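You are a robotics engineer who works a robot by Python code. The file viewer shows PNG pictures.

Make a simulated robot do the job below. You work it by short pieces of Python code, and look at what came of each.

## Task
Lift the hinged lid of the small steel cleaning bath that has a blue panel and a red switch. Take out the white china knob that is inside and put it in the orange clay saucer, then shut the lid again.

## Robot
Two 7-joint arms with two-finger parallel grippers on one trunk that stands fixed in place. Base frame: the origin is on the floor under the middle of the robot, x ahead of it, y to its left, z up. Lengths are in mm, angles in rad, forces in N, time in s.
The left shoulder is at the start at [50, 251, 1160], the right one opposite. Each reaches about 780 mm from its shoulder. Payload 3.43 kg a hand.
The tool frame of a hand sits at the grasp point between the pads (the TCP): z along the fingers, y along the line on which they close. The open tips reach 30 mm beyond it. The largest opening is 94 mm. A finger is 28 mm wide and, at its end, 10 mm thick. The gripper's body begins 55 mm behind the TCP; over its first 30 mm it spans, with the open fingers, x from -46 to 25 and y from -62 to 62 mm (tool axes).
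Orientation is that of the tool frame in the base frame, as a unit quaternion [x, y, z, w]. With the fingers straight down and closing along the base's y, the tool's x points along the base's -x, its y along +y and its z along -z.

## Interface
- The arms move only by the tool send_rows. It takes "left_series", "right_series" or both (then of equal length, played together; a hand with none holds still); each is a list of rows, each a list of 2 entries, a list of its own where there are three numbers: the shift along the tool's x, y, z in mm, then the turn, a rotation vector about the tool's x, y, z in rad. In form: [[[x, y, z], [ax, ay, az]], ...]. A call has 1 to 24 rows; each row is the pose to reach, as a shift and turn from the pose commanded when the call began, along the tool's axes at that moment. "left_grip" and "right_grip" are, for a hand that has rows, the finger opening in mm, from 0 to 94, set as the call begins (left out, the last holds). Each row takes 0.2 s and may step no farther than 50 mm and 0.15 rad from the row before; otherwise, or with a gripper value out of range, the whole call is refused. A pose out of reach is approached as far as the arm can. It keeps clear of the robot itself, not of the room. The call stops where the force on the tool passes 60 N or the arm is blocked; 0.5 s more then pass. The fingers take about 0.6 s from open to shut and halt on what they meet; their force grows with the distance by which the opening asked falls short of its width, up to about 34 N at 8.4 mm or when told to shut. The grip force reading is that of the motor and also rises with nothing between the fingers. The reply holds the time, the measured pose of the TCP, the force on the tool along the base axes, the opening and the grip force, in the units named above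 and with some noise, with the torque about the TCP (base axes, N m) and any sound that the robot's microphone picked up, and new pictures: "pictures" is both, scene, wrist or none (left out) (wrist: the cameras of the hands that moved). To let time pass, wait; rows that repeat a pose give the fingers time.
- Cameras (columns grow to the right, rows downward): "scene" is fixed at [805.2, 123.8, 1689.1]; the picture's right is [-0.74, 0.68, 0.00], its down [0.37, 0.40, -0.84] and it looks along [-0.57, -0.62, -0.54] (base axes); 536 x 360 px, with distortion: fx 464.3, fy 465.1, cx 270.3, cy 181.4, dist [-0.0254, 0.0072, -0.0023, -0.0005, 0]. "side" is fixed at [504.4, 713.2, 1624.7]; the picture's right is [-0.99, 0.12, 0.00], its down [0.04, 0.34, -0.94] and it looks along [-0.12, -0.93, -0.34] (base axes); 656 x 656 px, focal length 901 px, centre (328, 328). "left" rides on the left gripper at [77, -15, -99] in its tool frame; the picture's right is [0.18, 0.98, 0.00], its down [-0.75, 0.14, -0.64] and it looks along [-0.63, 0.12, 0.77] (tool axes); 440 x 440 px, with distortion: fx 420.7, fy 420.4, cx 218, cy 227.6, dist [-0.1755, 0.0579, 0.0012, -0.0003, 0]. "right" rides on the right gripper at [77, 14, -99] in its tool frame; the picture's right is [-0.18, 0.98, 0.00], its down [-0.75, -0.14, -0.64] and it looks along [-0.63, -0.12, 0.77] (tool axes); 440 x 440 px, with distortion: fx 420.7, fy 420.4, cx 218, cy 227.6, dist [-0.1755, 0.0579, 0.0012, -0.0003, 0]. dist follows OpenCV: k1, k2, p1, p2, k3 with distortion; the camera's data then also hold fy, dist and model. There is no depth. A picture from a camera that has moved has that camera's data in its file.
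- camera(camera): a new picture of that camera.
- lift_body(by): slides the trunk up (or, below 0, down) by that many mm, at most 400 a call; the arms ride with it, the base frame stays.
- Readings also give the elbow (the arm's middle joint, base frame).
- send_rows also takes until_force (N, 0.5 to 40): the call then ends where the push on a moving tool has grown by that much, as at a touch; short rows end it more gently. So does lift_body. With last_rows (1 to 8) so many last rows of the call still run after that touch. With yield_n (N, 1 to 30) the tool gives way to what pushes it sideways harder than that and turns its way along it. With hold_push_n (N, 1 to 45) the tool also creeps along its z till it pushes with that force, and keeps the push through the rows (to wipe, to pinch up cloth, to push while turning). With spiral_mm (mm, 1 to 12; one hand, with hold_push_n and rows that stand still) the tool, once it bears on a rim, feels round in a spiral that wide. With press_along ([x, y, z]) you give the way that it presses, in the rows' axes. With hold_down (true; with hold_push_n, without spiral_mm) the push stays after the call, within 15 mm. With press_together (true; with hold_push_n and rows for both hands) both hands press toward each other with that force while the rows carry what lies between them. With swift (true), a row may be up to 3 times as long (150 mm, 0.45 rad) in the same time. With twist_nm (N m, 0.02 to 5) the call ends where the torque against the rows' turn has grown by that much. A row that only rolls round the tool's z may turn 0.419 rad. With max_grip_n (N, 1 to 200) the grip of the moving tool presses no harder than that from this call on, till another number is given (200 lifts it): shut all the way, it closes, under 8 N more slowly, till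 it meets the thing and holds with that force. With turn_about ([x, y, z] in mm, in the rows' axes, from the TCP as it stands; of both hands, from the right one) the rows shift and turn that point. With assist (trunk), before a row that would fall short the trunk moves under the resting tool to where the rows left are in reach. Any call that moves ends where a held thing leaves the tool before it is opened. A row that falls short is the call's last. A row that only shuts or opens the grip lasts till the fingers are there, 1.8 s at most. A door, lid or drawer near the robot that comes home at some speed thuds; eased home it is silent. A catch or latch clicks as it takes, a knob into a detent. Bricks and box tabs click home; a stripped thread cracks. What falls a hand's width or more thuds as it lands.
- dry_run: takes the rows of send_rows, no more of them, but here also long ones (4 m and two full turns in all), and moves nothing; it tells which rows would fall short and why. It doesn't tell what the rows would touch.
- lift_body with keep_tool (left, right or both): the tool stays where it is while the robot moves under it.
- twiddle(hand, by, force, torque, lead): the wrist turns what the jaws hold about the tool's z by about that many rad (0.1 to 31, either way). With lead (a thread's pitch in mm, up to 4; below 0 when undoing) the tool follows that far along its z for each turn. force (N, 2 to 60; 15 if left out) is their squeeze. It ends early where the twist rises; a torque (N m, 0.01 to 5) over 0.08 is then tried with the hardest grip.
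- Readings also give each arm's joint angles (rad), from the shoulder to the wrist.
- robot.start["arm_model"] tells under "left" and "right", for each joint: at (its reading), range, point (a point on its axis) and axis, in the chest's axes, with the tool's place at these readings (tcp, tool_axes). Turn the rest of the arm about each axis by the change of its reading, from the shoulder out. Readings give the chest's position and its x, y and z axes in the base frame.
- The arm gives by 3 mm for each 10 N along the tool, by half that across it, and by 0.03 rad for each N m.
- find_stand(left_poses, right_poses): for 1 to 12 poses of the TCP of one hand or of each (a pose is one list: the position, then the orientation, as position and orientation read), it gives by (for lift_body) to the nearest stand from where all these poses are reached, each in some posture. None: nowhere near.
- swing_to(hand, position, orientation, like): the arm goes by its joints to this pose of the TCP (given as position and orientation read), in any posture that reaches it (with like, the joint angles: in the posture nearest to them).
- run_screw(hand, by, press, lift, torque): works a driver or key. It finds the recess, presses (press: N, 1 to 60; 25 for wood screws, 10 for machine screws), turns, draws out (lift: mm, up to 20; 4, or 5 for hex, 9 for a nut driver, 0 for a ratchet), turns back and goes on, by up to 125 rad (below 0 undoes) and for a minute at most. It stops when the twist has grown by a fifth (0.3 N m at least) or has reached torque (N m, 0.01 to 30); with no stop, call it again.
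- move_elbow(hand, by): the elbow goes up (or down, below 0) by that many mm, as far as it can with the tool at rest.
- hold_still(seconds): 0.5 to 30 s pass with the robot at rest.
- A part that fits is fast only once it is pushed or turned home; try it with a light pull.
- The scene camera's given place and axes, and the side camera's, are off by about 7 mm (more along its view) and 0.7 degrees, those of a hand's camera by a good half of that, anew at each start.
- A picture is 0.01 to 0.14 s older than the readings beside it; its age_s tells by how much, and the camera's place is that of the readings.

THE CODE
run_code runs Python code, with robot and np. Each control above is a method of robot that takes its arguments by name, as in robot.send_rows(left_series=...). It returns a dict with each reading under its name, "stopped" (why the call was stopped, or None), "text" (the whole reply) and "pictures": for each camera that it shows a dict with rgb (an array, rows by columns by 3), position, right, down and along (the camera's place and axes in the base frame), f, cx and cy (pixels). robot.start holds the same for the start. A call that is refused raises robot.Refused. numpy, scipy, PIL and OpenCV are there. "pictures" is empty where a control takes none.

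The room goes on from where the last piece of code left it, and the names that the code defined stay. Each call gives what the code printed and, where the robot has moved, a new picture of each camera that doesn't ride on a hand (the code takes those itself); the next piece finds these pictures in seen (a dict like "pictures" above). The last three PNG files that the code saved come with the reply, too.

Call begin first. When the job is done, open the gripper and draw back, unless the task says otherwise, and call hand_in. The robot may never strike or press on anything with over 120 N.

Request:
begin()

```text
The code runs in /workdir/runs/start0.
time: 0.0
left_position: [273.8, -52.1, 1298.3]
left_orientation: [0.0, 1.0, 0.0, 0.0]
left_ft_force: [0.3, 1.3, 0.4]
left_wrist_torque: [0.01, 0.01, -0.04]
left_gripper_width: 94.3
left_finger_force: 0.0
left_joint angles: [2.372, -0.063, -1.335, 1.244, -0.822, 1.922, -1.597]
left_elbow: [252.7, 213.1, 1374.6]
right_position: [268.1, -301.3, 1298.9]
right_orientation: [0.0, 1.0, 0.0, 0.0]
right_ft_force: [0.4, 0.5, 0.1]
right_wrist_torque: [-0.01, 0.02, -0.04]
right_gripper_width: 93.9
right_finger_force: 0.0
right_joint angles: [0.054, 2.332, 0.688, 1.794, -0.592, 1.913, -2.47]
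right_elbow: [52.7, -459.4, 1372.4]
trunk travel left (down, up): [-375.0, 57.0]
chest position: [0.1, 0.8, 1159.2]
chest axes: [[1.0, 0.0, 0.0], [0.0, 1.0, 0.0], [0.0, 0.0, 1.0]]
at 0 s; pictures: scene, side
```

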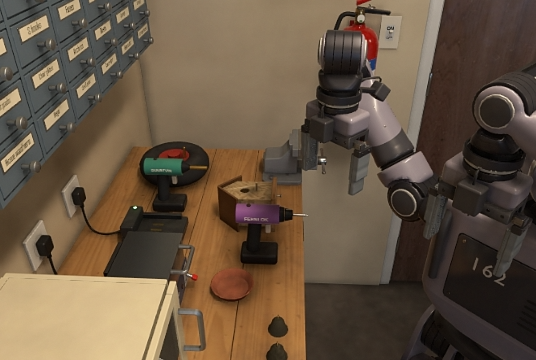

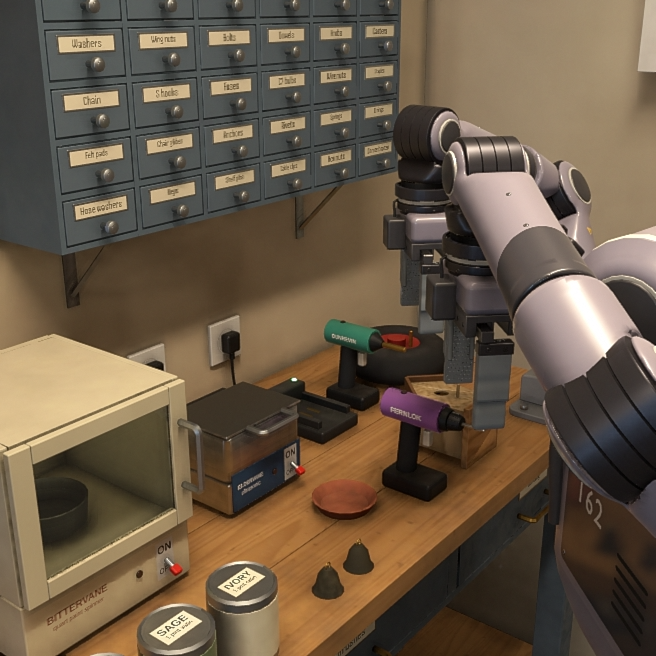

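```python
import numpy as np, cv2
from PIL import Image
print(robot.start.keys())
print(robot.start['arm_model'])
def save(p,name,scale=1,crop=None):
    im=Image.fromarray(p['rgb'])
    if crop: im=im.crop(crop)
    if scale!=1: im=im.resize((int(im.width*scale),int(im.height*scale)),Image.LANCZOS)
    im.save(name)
S0=robot.start['pictures']
for k,v in S0.items(): print(k,{a:b for a,b in v.items() if a!='rgb'})
save(S0['side'],'a.png',4,(160,340,400,560))
save(S0['scene'],'b.png',4,(60,170,300,360))
r=robot.camera(camera='left'); L=r['pictures']['left']; print({a:b for a,b in L.items() if a!='rgb'})
r=robot.camera(camera='right'); R=r['pictures']['right']
Image.fromarray(np.hstack([L['rgb'],R['rgb']])).resize((1760,880)).save('c.png')
```

```text
dict_keys(['stopped', 'text', 'time', 'left_position', 'left_orientation', 'left_ft_force', 'left_wrist_torque', 'left_gripper_width', 'left_finger_force', 'left_joint angles', 'left_elbow', 'right_position', 'right_orientation', 'right_ft_force', 'right_wrist_torque', 'right_gripper_width', 'right_finger_force', 'right_joint angles', 'right_elbow', 'trunk travel left (down, up)', 'chest position', 'chest axes', 'pictures', 'arm_model'])
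{'left': {'at': [2.37225, -0.06248, -1.33535, 1.24372, -0.82188, 1.92143, -1.59715], 'range': [[-1.15192, 2.96706], [-0.40143, 2.56563], [-2.56563, 2.56563], [0.03491, 2.51327], [-2.86234, 2.86234], [-2.00713, 2.00713], [-3.00197, 3.00197]], 'point': [[50.0, 186.7, 0.0], [50.0, 251.1, 0.0], [112.0, 245.6, 64.0], [252.4, 213.1, 215.8], [269.2, 131.6, 260.2], [273.9, -52.3, 327.3], [274.0, -52.2, 272.3]], 'axis': [[0.0, -1.0, 0.0], [-0.7184, 0.0, 0.6956], [-0.6943, 0.0625, -0.717], [0.6884, -0.2328, -0.6869], [-0.0243, 0.9391, -0.3427], [0.9996, 0.0266, 0.0018], [-0.0017, -0.0009, 1.0]], 'slides': [False, False, False, False, False, False, False], 'tcp': [274.3, -52.1, 137.3], 'tool_axes': [[-1.0, -0.0002, -0.0017], [-0.0002, 1.0, 0.0009], [0.0017, 0.0009, -1.0]]}, 'right': {'at': [0.05411, 2.33176, 0.68731, 1.79333, -0.59079, 1.91358, -2.46912], 'range': [[-1.15192, 2.96706], [-0.40143, 2.56563], [-2.56563, 2.56563], [0.03491, 2.51327], [-2.86234, 2.86234], [-2.00713, 2.00713], [-3.00197, 3.00197]], 'point': [[50.0, -186.7, 0.0], [50.0, -251.1, 0.0], [46.7, -315.8, 61.5], [53.8, -457.9, 214.9], [124.3, -416.0, 261.6], [268.6, -301.2, 327.4], [268.6, -301.2, 272.4]], 'axis': [[0.0, -1.0, 0.0], [-0.9985, 0.0, -0.0541], [-0.0373, -0.7242, 0.6886], [-0.6638, 0.533, 0.5246], [0.7368, 0.5866, 0.3363], [-0.6229, 0.7823, 0.0], [0.0001, 0.0001, -1.0]], 'slides': [False, False, False, False, False, False, False], 'tcp': [268.6, -301.2, 137.4], 'tool_axes': [[-1.0, 0.0001, -0.0001], [0.0001, 1.0, 0.0001], [0.0001, 0.0001, -1.0]]}}
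scene {'position': array([ 805.2,  123.8, 1689.1]), 'right': array([-0.737 ,  0.6759,  0.    ]), 'down': array([ 0.3653,  0.3983, -0.8414]), 'along': array([-0.5687, -0.6201, -0.5405]), 'f': 464.3, 'cx': 270.3, 'cy': 181.4, 'fy': 465.1, 'dist': array([-0.0254,  0.0072, -0.0023, -0.0005,  0.    ]), 'model': 'radial', 'age_s': 0.062}
right {'position': array([ 191.9, -286. , 1395.9]), 'right': array([ 1.832e-01,  9.831e-01, -4.000e-04]), 'down': array([ 0.7536, -0.1402,  0.6422]), 'along': array([ 0.6312, -0.1179, -0.7666]), 'f': 420.7, 'cx': 218.0, 'cy': 227.6, 'fy': 420.4, 'dist': array([-0.1755,  0.0579,  0.0012, -0.0003,  0.    ]), 'model': 'radial', 'age_s': 0.031}
left {'position': array([ 197.8,  -67.4, 1396.9]), 'right': array([-1.84e-01,  9.83e-01, -5.00e-04]), 'down': array([0.7522, 0.141 , 0.6437]), 'along': array([ 0.6328,  0.118 , -0.7653]), 'f': 420.7, 'cx': 218.0, 'cy': 227.6, 'fy': 420.4, 'dist': array([-0.1755,  0.0579,  0.0012, -0.0003,  0.    ]), 'model': 'radial', 'age_s': 0.024}
side {'position': array([ 504.4,  713.2, 1624.7]), 'right': array([-0.9923,  0.124 ,  0.    ]), 'down': array([ 0.0419,  0.3351, -0.9413]), 'along': array([-0.1167, -0.934 , -0.3377]), 'f': 901.2, 'cx': 328.0, 'cy': 328.0, 'age_s': 0.076}
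{'position': array([ 197.8,  -67.4, 1396.9]), 'right': array([-1.84e-01,  9.83e-01, -5.00e-04]), 'down': array([0.7522, 0.141 , 0.6437]), 'along': array([ 0.6328,  0.118 , -0.7653]), 'f': 420.7, 'cx': 218.0, 'cy': 227.6, 'fy': 420.4, 'dist': array([-0.1755,  0.0579,  0.0012, -0.0003,  0.    ]), 'model': 'radial', 'age_s': 0.024}
at 0 s; pictures: a.png, b.png, c.png
```

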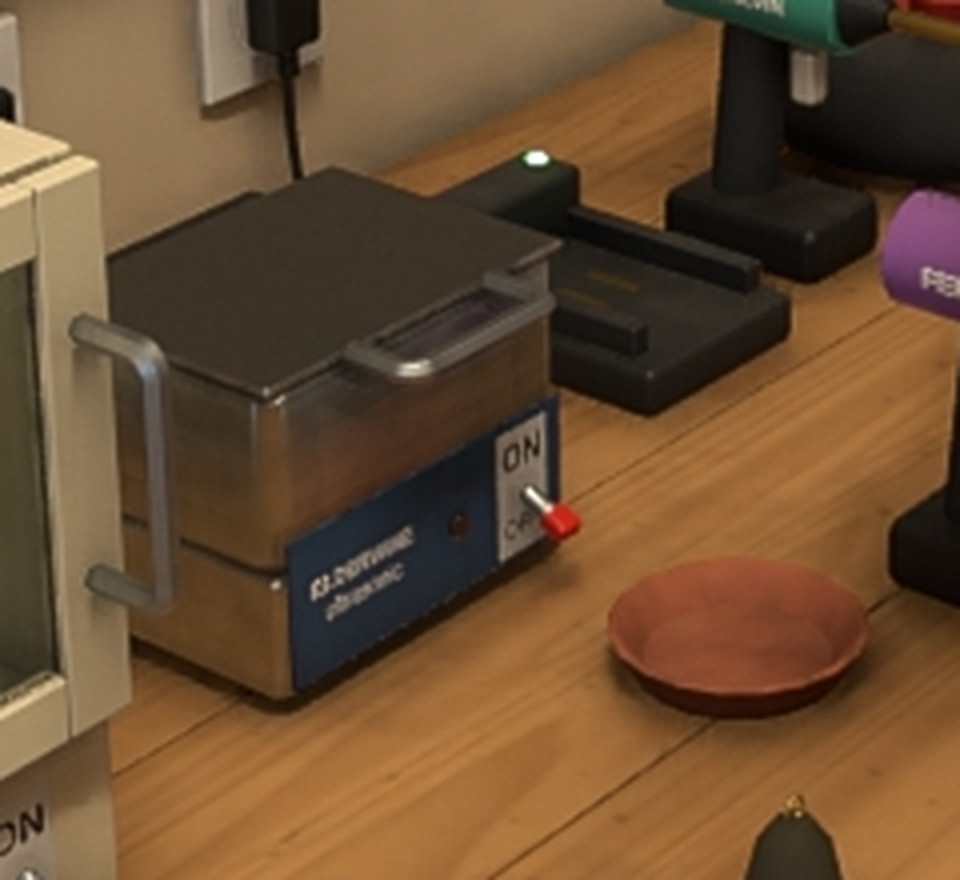

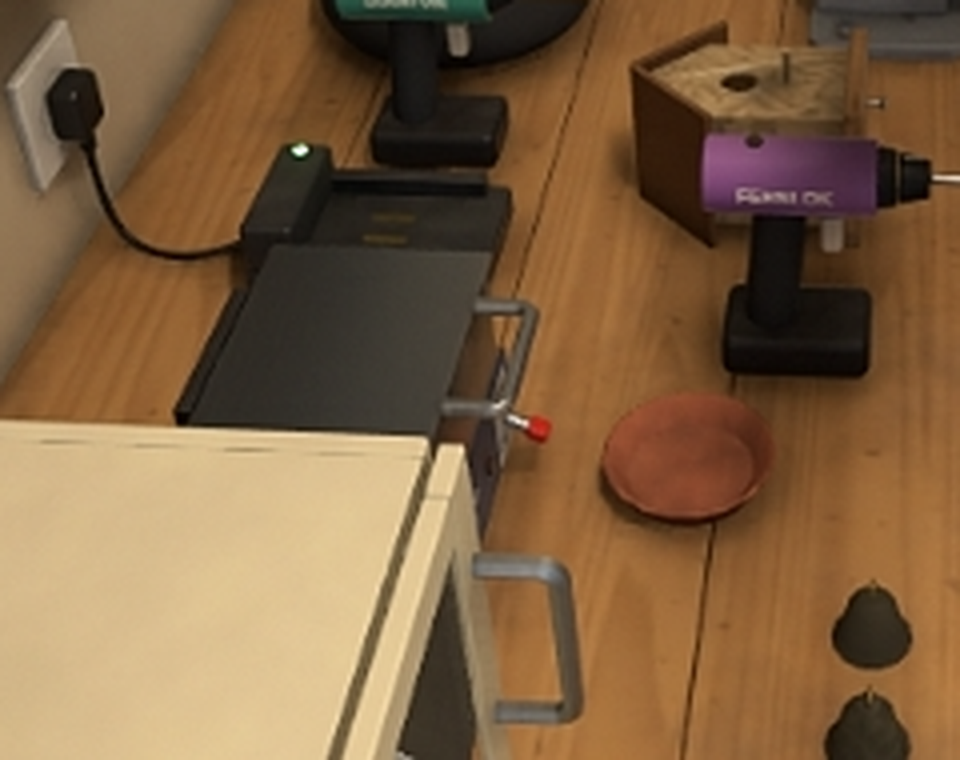

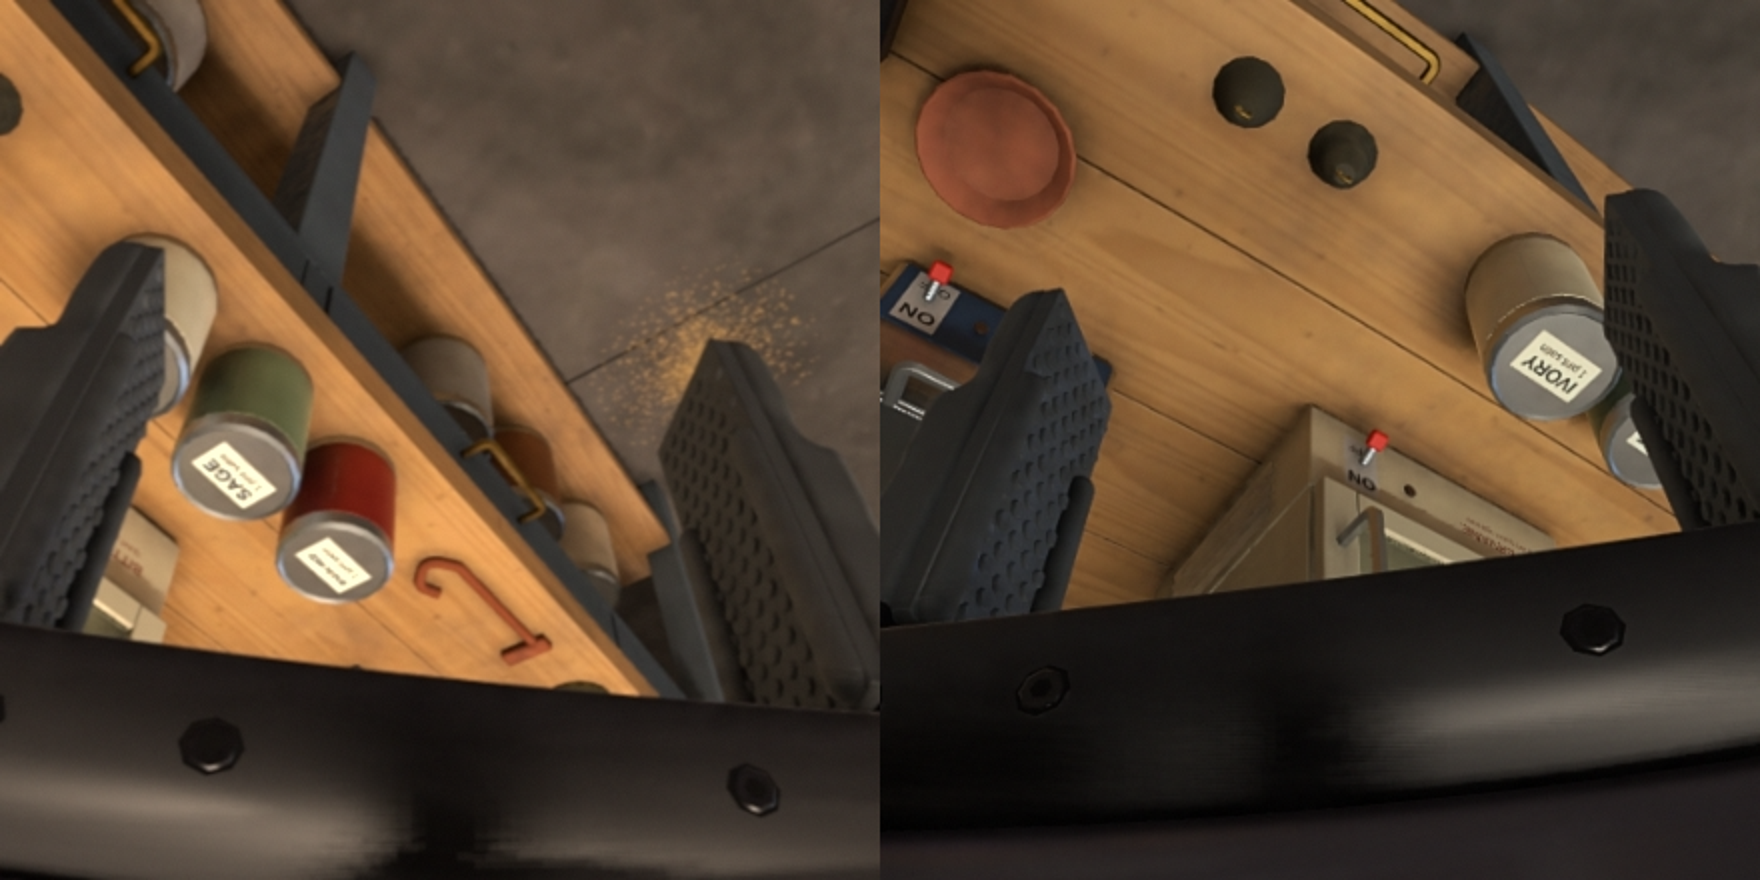

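```python
from scipy.spatial.transform import Rotation as Rot
np.set_printoptions(precision=2,suppress=True)
def KD(p):
    K=np.array([[p['f'],0,p['cx']],[0,p.get('fy',p['f']),p['cy']],[0,0,1.]])
    return K,np.array(p.get('dist',np.zeros(5)),float)
def axes(p):
    M=np.array([p['right'],p['down'],p['along']],float)
    u,s,vt=np.linalg.svd(M); return u@vt
def ray(p,uv):
    K,D=KD(p)
    n=cv2.undistortPointsIter(np.array([[uv]],float),K,D,None,None,(3,100,1e-9))[0,0]
    d=axes(p).T@np.array([n[0],n[1],1]); return np.array(p['position'],float),d/np.linalg.norm(d)
def proj(p,X):
    K,D=KD(p); X=np.atleast_2d(np.array(X,float))
    c=(X-p['position'])@axes(p).T
    return cv2.projectPoints(c,np.zeros(3),np.zeros(3),K,D)[0][:,0]
def tri(*obs):
    A=np.zeros((3,3));b=np.zeros(3)
    for p,uv in obs:
        o,d=ray(p,uv);M=np.eye(3)-np.outer(d,d);A+=M;b+=M@o
    X=np.linalg.solve(A,b)
    return X,[np.round(proj(p,X)[0]-uv,1) for p,uv in obs]
def onz(p,uv,z):
    o,d=ray(p,uv);return o+d*(z-o[2])/d[2]
sd=S0['side'];sc=S0['scene']
a=lambda x,y:(160+x/4-.5,340+y/4-.5)
b=lambda x,y:(60+x/4-.5,170+y/4-.5)
c=lambda x,y:((x-880)/2-.5,y/2-.5)
print('switch',tri((sd,a(562,520)),(sc,b(538,428)),(R,c(940,272))))
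print('saucer',tri((sd,a(738,622)),(sc,b(688,455)),(R,c(996,149))))
print('lid front far',tri((sd,a(562,243)),(sc,b(493,254))))
print('lid back far',tri((sd,a(333,168)),(sc,b(276,245))))
print('handle far corner',tri((sd,a(548,303)),(sc,b(530,309)),(R,c(897,370))))
print('handle near corner',tri((sd,a(408,370)),(sc,b(502,409))))
print('handle near root',tri((sd,a(352,352)),(sc,b(444,408))))
print('handle far root',tri((sd,a(492,279)),(sc,b(478,305))))
print('led',tri((sd,a(537,158)),(sc,b(300,150))))
print('oven handle top root',tri((sd,a(80,327)),(sc,b(475,565))))
print('oven top corner',tri((sd,a(95,160)),(sc,b(463,447))))
print('bell1',tri((sd,a(795,803)),(sc,b(873,583)),(R,c(1243,113))))
print('drill chuck', tri((sd,(462,423)),(sc,b(930,179))))
print('drill back', tri((sd,(385,402)),(sc,b(705,172))))
```

```text
switch (array([ 392.59, -583.16,  909.74]), [array([-2.6,  2.3]), array([ 2.7, -0.4]), array([-3.5,  2.6])])
saucer (array([ 328.66, -520.91,  892.31]), [array([-2.4,  3.3]), array([ 3.2, -1. ]), array([-4.,  4.])])
lid front far (array([ 385.11, -632.24, 1011.29]), [array([-1.5,  1.9]), array([ 0.6, -1.6])])
lid back far (array([ 475.02, -723.31, 1011.52]), [array([-1.2,  1.4]), array([ 0.5, -1.3])])
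handle far corner (array([ 398.75, -569.66, 1015.08]), [array([-3. ,  1.5]), array([ 1.8, -0.9]), array([-2. ,  0.2])])
handle near corner (array([ 454.42, -518.91, 1013.76]), [array([-1.7,  1.9]), array([ 0.7, -1.7])])
handle near root (array([ 474.78, -542.77, 1010.88]), [array([-1.8,  1.9]), array([ 0.7, -1.8])])
handle far root (array([ 416.56, -599.5 , 1011.87]), [array([-1.7,  2. ]), array([ 0.7, -1.8])])
led (array([ 372.07, -907.71,  932.25]), [array([-1.4,  1.7]), array([ 0.5, -1.4])])
oven handle top root (array([ 566.3 , -352.4 , 1118.16]), [array([-2. ,  1.8]), array([ 0.9, -2.1])])
oven top corner (array([ 558.89, -361.5 , 1171.95]), [array([-2.,  2.]), array([ 0.9, -2.2])])
bell1 (array([ 331.2 , -359.35,  917.11]), [array([-2.5,  1.7]), array([ 3.2, -0.5]), array([-3.8,  2.8])])
drill chuck (array([ 144.71, -515.19, 1010.27]), [array([-2. ,  2.8]), array([ 0.7, -2.1])])
drill back (array([ 246.76, -609.35, 1011.84]), [array([-0.9,  1.2]), array([ 0.3, -1. ])])
at 0 s; pictures: none, as the robot has not moved
```

```python
save(sd,'a.png',3,(0,0,450,330)); save(sc,'b.png',4,(0,0,240,240))
print('cab far bottom',tri((sd,(397,172)),(sc,(153,42))))
O=np.array([427,-545,0.]); ang=np.radians(44)
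U=np.array([np.cos(ang),np.sin(ang),0]); V=np.array([np.sin(ang),-np.cos(ang),0]); Z=np.array([0,0,1.])
def B(X): X=np.array(X,float); return np.array([(X-O)@U,(X-O)@V,X[2]])
def W(u,v,z): return O+u*U+v*V+z*Z
for n,X in dict(sw=[392.6,-583,910],saucer=[328.7,-521,892],lff=[385,-632,1011],lbf=[475,-723,1011],oven=[559,-361.5,1172],ovh=[566,-352,1118],drillb=[247,-609,1012],drillc=[145,-515,1010],sh=[50,-251,1160],shl=[50,251,1160],tcp=[268,-301,1299]).items(): print(n,B(X))
X,_=tri((sd,(397,172)),(sc,(153,42)));print(B(X)); print(B(onz(sd,(65,252),X[2])))
```

```text
cab far bottom (array([  131.42, -1122.87,  1296.45]), [array([-0.3,  0.8]), array([ 0.1, -0.6])])
sw [-51.14   3.44 910.  ]
saucer [-54.04 -85.55 892.  ]
lff [ -90.65   33.41 1011.  ]
lbf [ -89.12  161.39 1011.  ]
oven [ 222.42  -40.3  1172.  ]
ovh [ 234.06  -42.28 1118.  ]
drillb [-173.94  -79.   1012.  ]
drillc [-182.01 -217.47 1010.  ]
sh [ -66.96 -473.37 1160.  ]
shl [ 281.76 -834.48 1160.  ]
tcp [  55.12 -285.97 1299.  ]
[-614.05  210.36 1296.45]
[ 203.13  210.85 1296.45]
at 0 s; pictures: a.png, b.png
```

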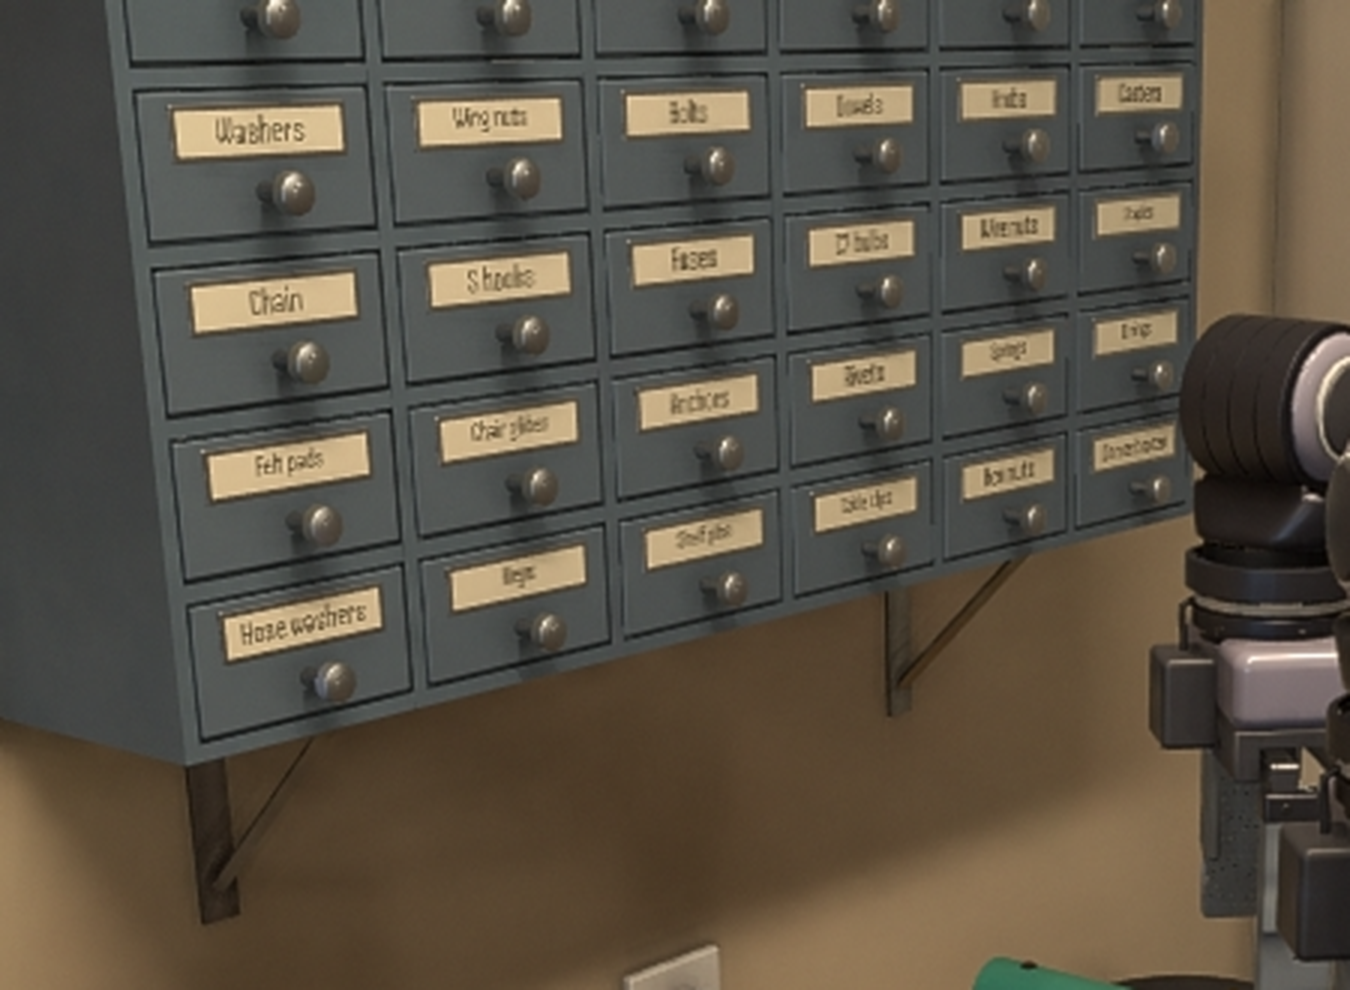

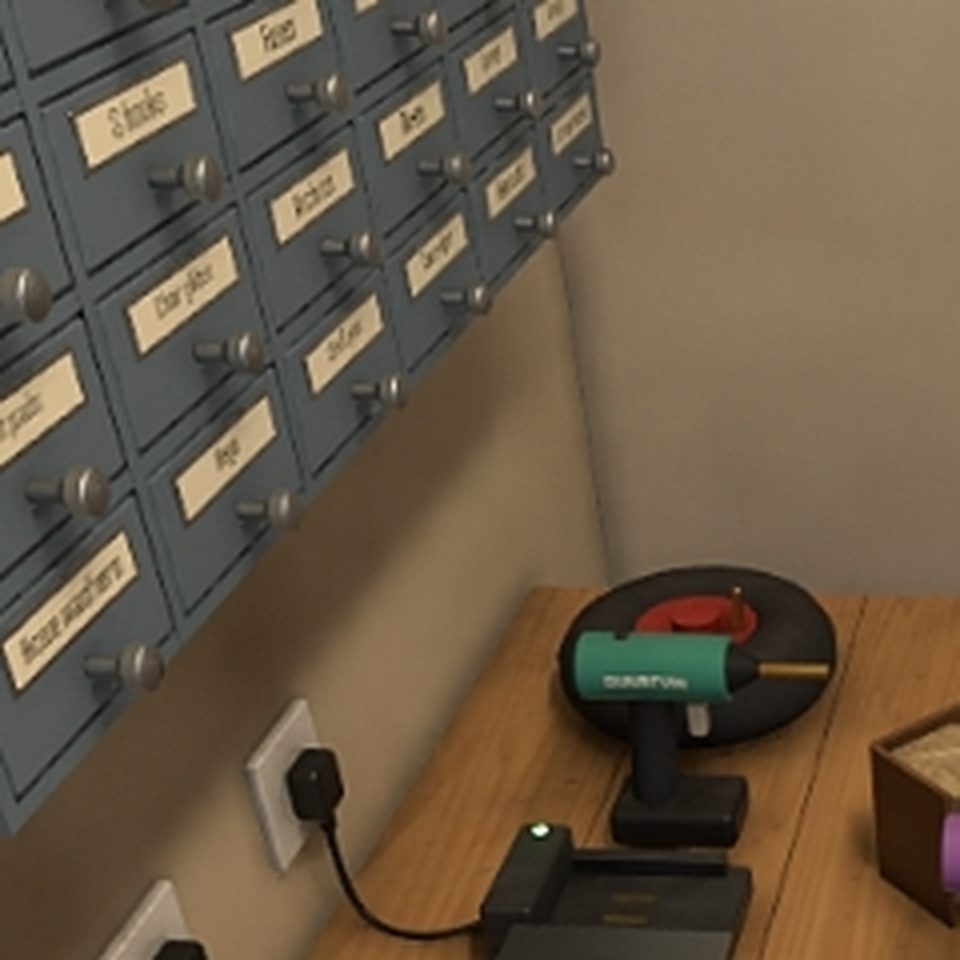

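```python
last=[robot.start]
def state():
    r=robot.hold_still(seconds=0.5); last[0]=r; return r
def pose(r=None):
    r=r or last[0]; return np.array(r['right_position'],float),Rot.from_quat(r['right_orientation'])
def mkR(z,x):
    z=np.array(z,float);z/=np.linalg.norm(z);x=np.array(x,float);x=x-z*(x@z);x/=np.linalg.norm(x)
    return Rot.from_matrix(np.column_stack([x,np.cross(z,x),z]))
def rows_to(wps,p0,R0,step=30,astep=0.1):
    rows=[];pp,Rp=p0,R0
    for p,Rr in wps:
        p=np.array(p,float);rv=(Rp.inv()*Rr).as_rotvec()
        n=max(1,int(np.ceil(max(np.linalg.norm(p-pp)/step,np.linalg.norm(rv)/astep))))
        for i in range(1,n+1):
            pi=pp+(p-pp)*i/n;Ri=Rp*Rot.from_rotvec(rv*i/n)
            rows.append([R0.inv().apply(pi-p0).tolist(),(R0.inv()*Ri).as_rotvec().tolist()])
        pp,Rp=p,Rr
    return rows
cmd=[np.array(robot.start['right_position'],float),Rot.from_quat(robot.start['right_orientation'])]
def rep(r):
    p,Rr=pose(r);M=Rr.as_matrix();Bm=np.array([U,V,Z])
    f=np.array(r['right_ft_force']);t=np.array(r['right_wrist_torque'])
    print('t',r['time'],'stop',r['stopped'],'| B',B(p),'x',Bm@M[:,0],'z',Bm@M[:,2],'| F',Bm@f,'T',Bm@t,'| w',r['right_gripper_width'],'gf',r['right_finger_force'],'| q',np.array(r['right_joint angles']),'elb',B(r['right_elbow']),'chest',r['chest position'][2], {k:r[k] for k in r if 'sound' in k or 'heard' in k})
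def go(wps,step=30,astep=0.1,grip=None,**kw):
    p0,R0=cmd
    rows=rows_to(wps,p0,R0,step,astep)
    if grip is not None: kw['right_grip']=grip
    r=robot.send_rows(right_series=rows,**kw); last[0]=r
    p,Rr=pose(r); pt,Rt=wps[-1]
    if r['stopped'] or 'yield_n' in kw or np.linalg.norm(p-pt)>5 or (Rr.inv()*Rt).magnitude()>0.04:
        cmd[:]=[p,Rr]; print('TEXT',r['text'][:600])
    else: cmd[:]=[np.array(pt,float),Rt]
    rep(r); return r
def dry(wps,step=30,astep=0.1):
    r=robot.dry_run(right_series=rows_to(wps,*cmd,step,astep)); print(r['text']); return r
def cam(name='right'): return robot.camera(camera=name)['pictures'][name]
Rd=mkR(-Z,-V)
dry([(W(0,-150,1220),Rd)])
```

```text
every row is in reach
at 0 s; pictures: scene, side
```

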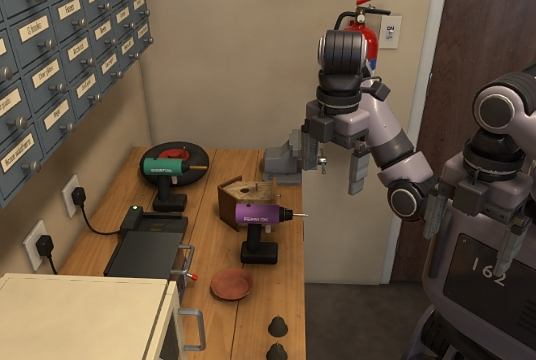

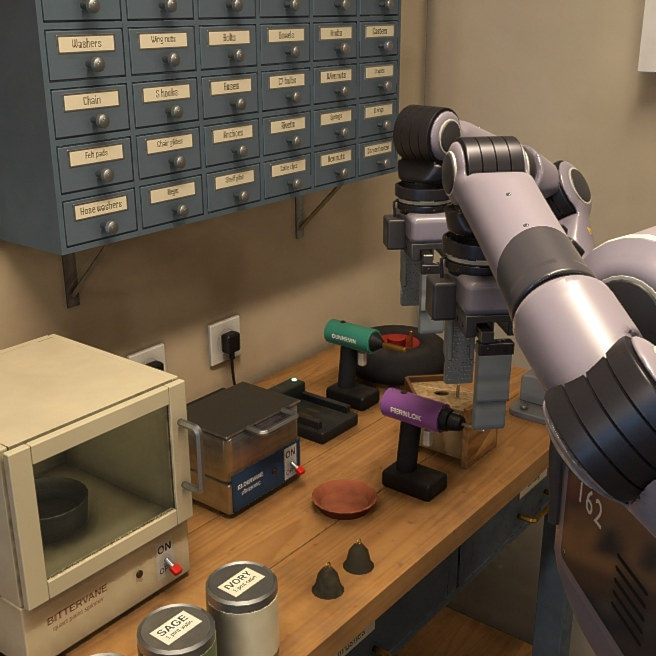

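```python
go([(W(0,-150,1220),Rd)])
P1=cam(); save(P1,'a.png',2.5)
go([(W(0,-90,1120),Rd)])
P2=cam(); save(P2,'b.png',2.5)
```

```text
t 2.3 stop None | B [  -0.29 -150.28 1217.4 ] x [ 0. -1.  0.] z [-0. -0. -1.] | F [ 0.98 -0.72 -0.1 ] T [0.01 0.01 0.  ] | w 93.9 gf 0.1 | q [ 0.12  2.2   0.21  1.72 -0.89  1.77 -2.09] elb [-233.42 -302.15 1339.8 ] chest 1160.2 {}
t 3.6 stop None | B [   0.71  -89.12 1117.5 ] x [-0. -1.  0.] z [-0.01 -0.   -1.  ] | F [-0.21  0.22  0.4 ] T [ 0.03 -0.01  0.04] | w 93.9 gf 0.0 | q [-0.07  2.06  0.13  1.7  -1.08  1.56 -2.16] elb [-227.79 -263.35 1299.4 ] chest 1160.2 {}
at 4 s; pictures: scene, side, a.png, b.png
```

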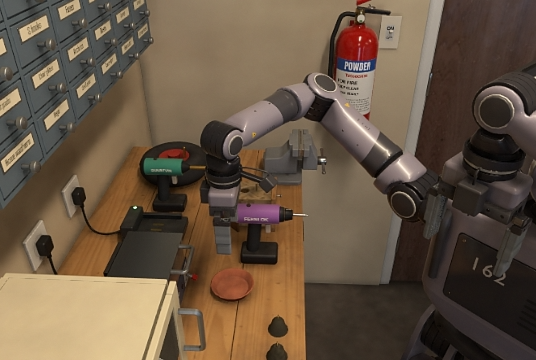

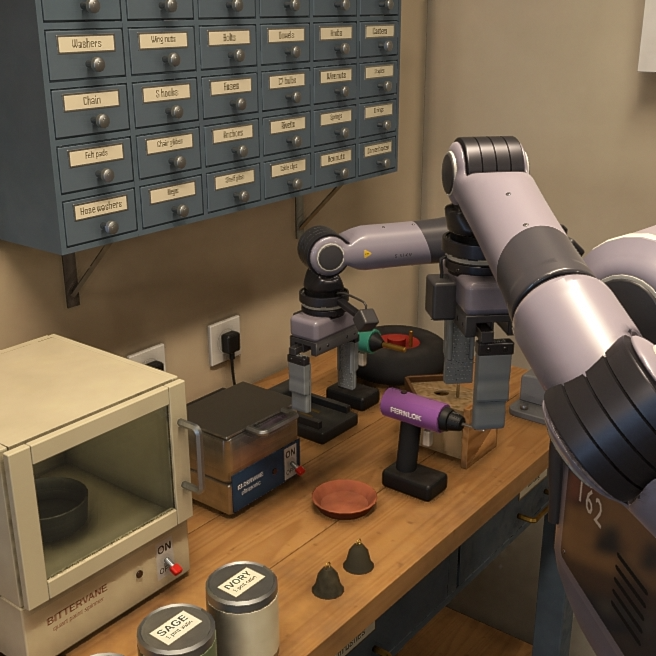

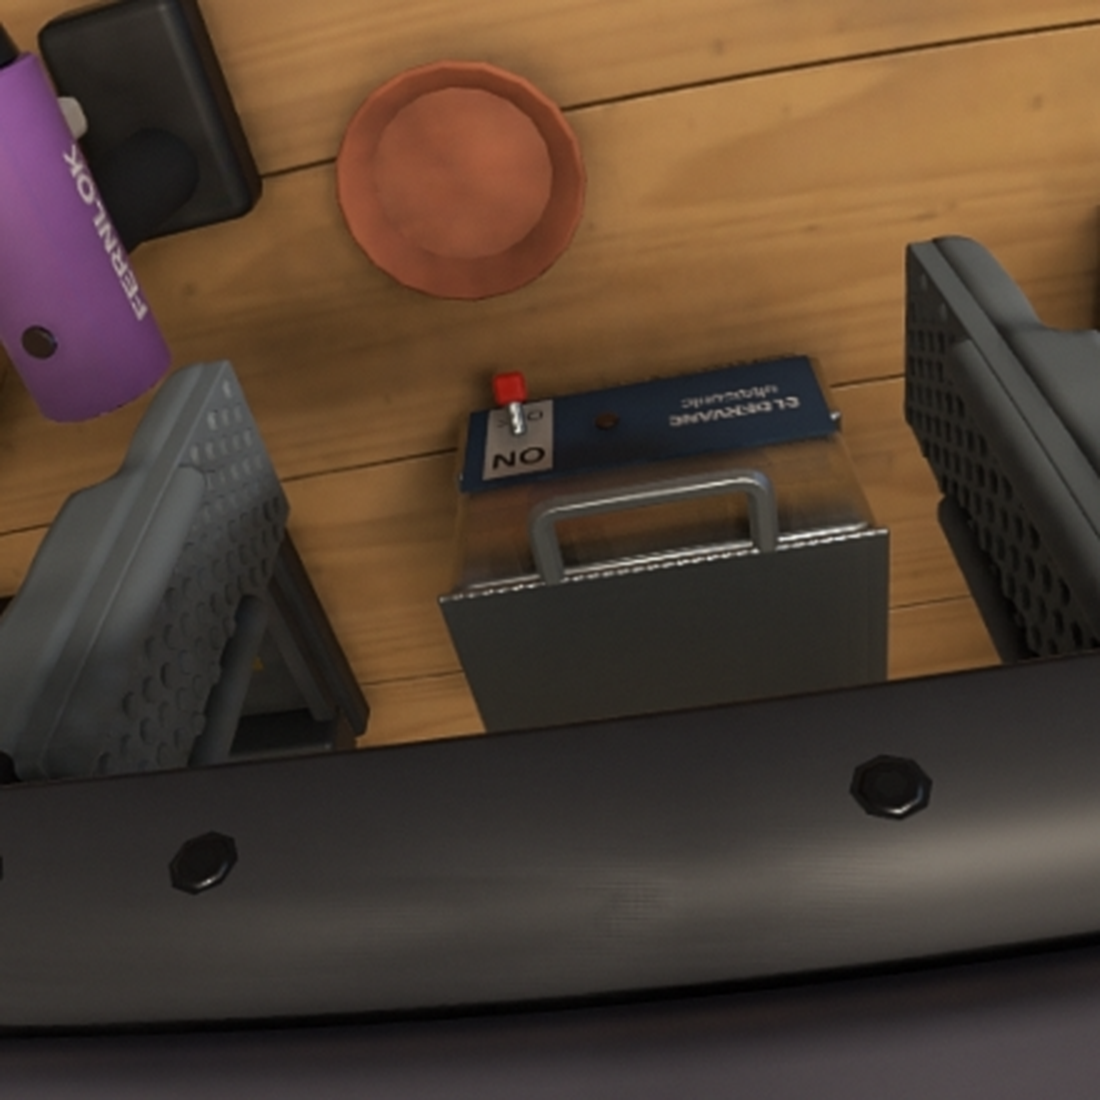

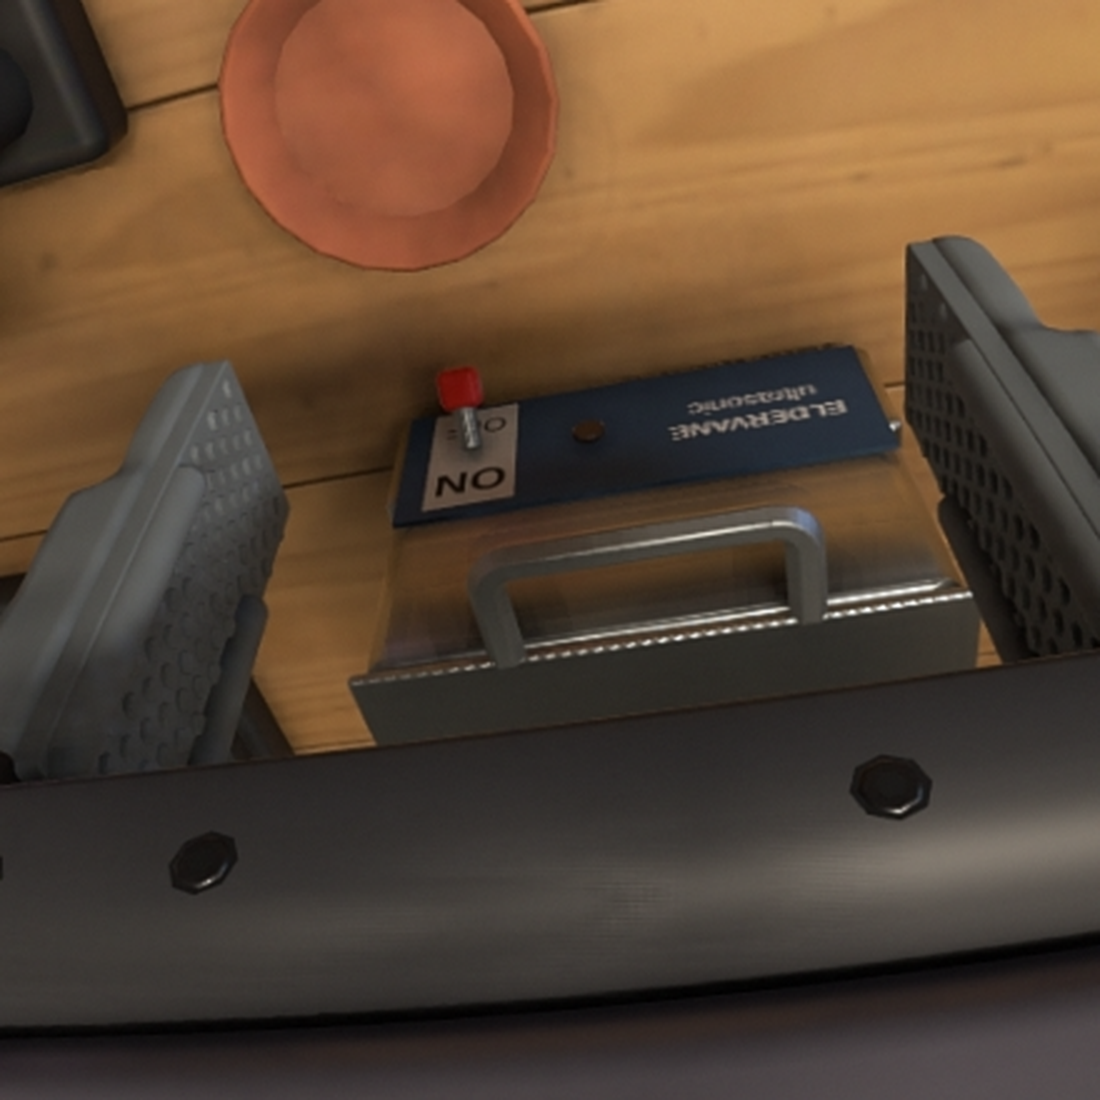

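```python
s=lambda x,y,k=2.5:(x/k-.5,y/k-.5)
def T(n,*o):
    X,e=tri(*o);print(n,B(X),e);return X
T('lid-',(P1,s(440,599)),(P2,s(350,683)))
T('lid+',(P1,s(888,530)),(P2,s(974,592)))
T('sw',(P1,s(510,388)),(P2,s(459,388)))
T('led',(P1,s(606,421)),(P2,s(589,431)))
T('root-',(P1,s(553,580)),(P2,s(512,660)))
T('root+',(P1,s(765,546)),(P2,s(808,617)))
T('saucer bottom',(P1,s(463,172)),(P2,s(394,100)))
T('panel-',(P1,s(467,491)),(P2,s(393,525)))
T('panel+',(P1,s(807,357)),(P2,s(853,347)))
Rs=mkR(-Z,-U)
dry([(W(-60,40,1200),Rs)])
```

```text
lid- [ -74.14   23.37 1020.25] [array([-0.2, -0.2]), array([0.3, 0.3])]
lid+ [  97.25   33.89 1005.11] [array([-0.4,  0.6]), array([ 0.6, -0.8])]
sw [-43.8   -5.81 922.3 ] [array([ 0. , -0.1]), array([-0. ,  0.2])]
led [ -6.96  32.43 899.32] [array([-0.1, -0.2]), array([0.1, 0.2])]
root- [ -30.76   26.5  1015.38] [array([0.4, 0.2]), array([-0.6, -0.3])]
root+ [  47.69   16.73 1024.31] [array([-0.3,  0.2]), array([ 0.4, -0.3])]
saucer bottom [-48.25 -88.85 880.92] [array([-0.1,  0.1]), array([ 0.2, -0.2])]
panel- [-63.19   8.31 972.95] [array([-0.3, -0.7]), array([0.4, 1. ])]
panel+ [ 88.18  16.96 894.88] [array([-0.1, -0.2]), array([0.1, 0.3])]
right hand would fall short: row 8, 9, 10, 11, 12, 13, 14, 15, 16 (row 8: joint 7 at its end (1 is at the shoulder); short by 9.0 mm and 0.087 rad; another posture of the arm reaches the last pose; with assist the robot looks for a place from which the rows are in reach)
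at 4 s; pictures: scene, side
```

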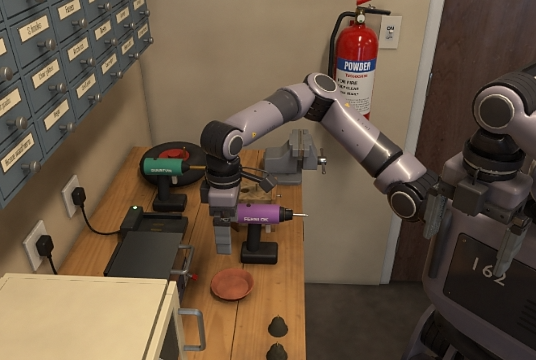

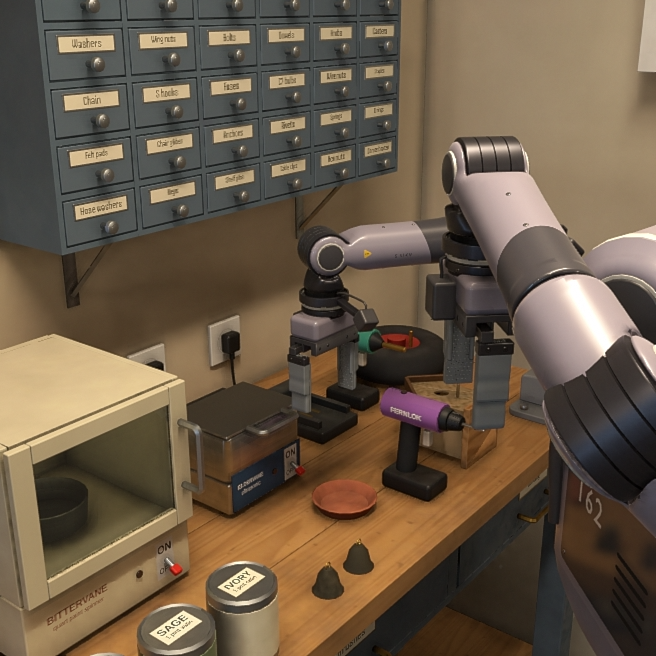

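```python
Rs=mkR(-Z,U)
go([(W(20,-60,1200),Rd)])
go([(W(90,50,1200),Rs)])
P3=cam(); save(P3,'a.png',2.5)
go([(W(80,0,1130),Rs)])
P4=cam(); save(P4,'b.png',2.5)
```

```text
t 4.8 stop None | B [  19.3   -61.02 1197.7 ] x [-0. -1.  0.] z [-0. -0. -1.] | F [-0.36 -0.35 -0.2 ] T [-0.01  0.04 -0.01] | w 93.9 gf 0.0 | q [-0.25  2.25  0.31  1.37 -0.93  1.7  -2.31] elb [-179.94 -264.68 1340.9 ] chest 1160.2 {}
TEXT time: 8.7
left_position: [273.8, -51.9, 1298.4]
left_orientation: [0.0, 1.0, 0.0, 0.0]
left_ft_force: [-0.3, 0.5, -0.6]
left_wrist_torque: [-0.02, 0.0, -0.01]
left_gripper_width: 94.3
left_finger_force: 0.1
left_joint angles: [2.372, -0.063, -1.335, 1.243, -0.822, 1.922, -1.597]
left_elbow: [251.8, 213.9, 1373.2]
right_position: [520.7, -516.5, 1197.9]
right_orientation: [0.911, 0.413, -0.001, 0.0]
right_ft_force: [-1.3, 0.0, 0.0]
right_wrist_torque: [0.04, 0.0, -0.05]
right_gripper_width: 93.9
right_finger_force: 0.2
right_joint angles: [-1.037, 2.559, 0.983, 0.271, -1.192, 1.923, -1.229]
rig
t 8.7 stop None | B [  87.2    44.59 1197.9 ] x [ 1.   -0.08 -0.  ] z [-0. -0. -1.] | F [-0.94 -0.9   0.  ] T [ 0.03  0.03 -0.05] | w 93.9 gf 0.2 | q [-1.04  2.56  0.98  0.27 -1.19  1.92 -1.23] elb [  -7.95 -208.28 1281.2 ] chest 1158.6 {}
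t 9.9 stop None | B [  79.83   -0.9  1128.2 ] x [1.   0.   0.01] z [ 0.01  0.   -1.  ] | F [-0.5  -0.06  0.5 ] T [ 0.01 -0.02  0.01] | w 93.9 gf 0.2 | q [-0.86  2.19  0.92  1.1  -1.2   1.71 -0.72] elb [-123.67 -201.17 1271.  ] chest 1158.6 {}
at 10 s; pictures: scene, side, a.png, b.png
```

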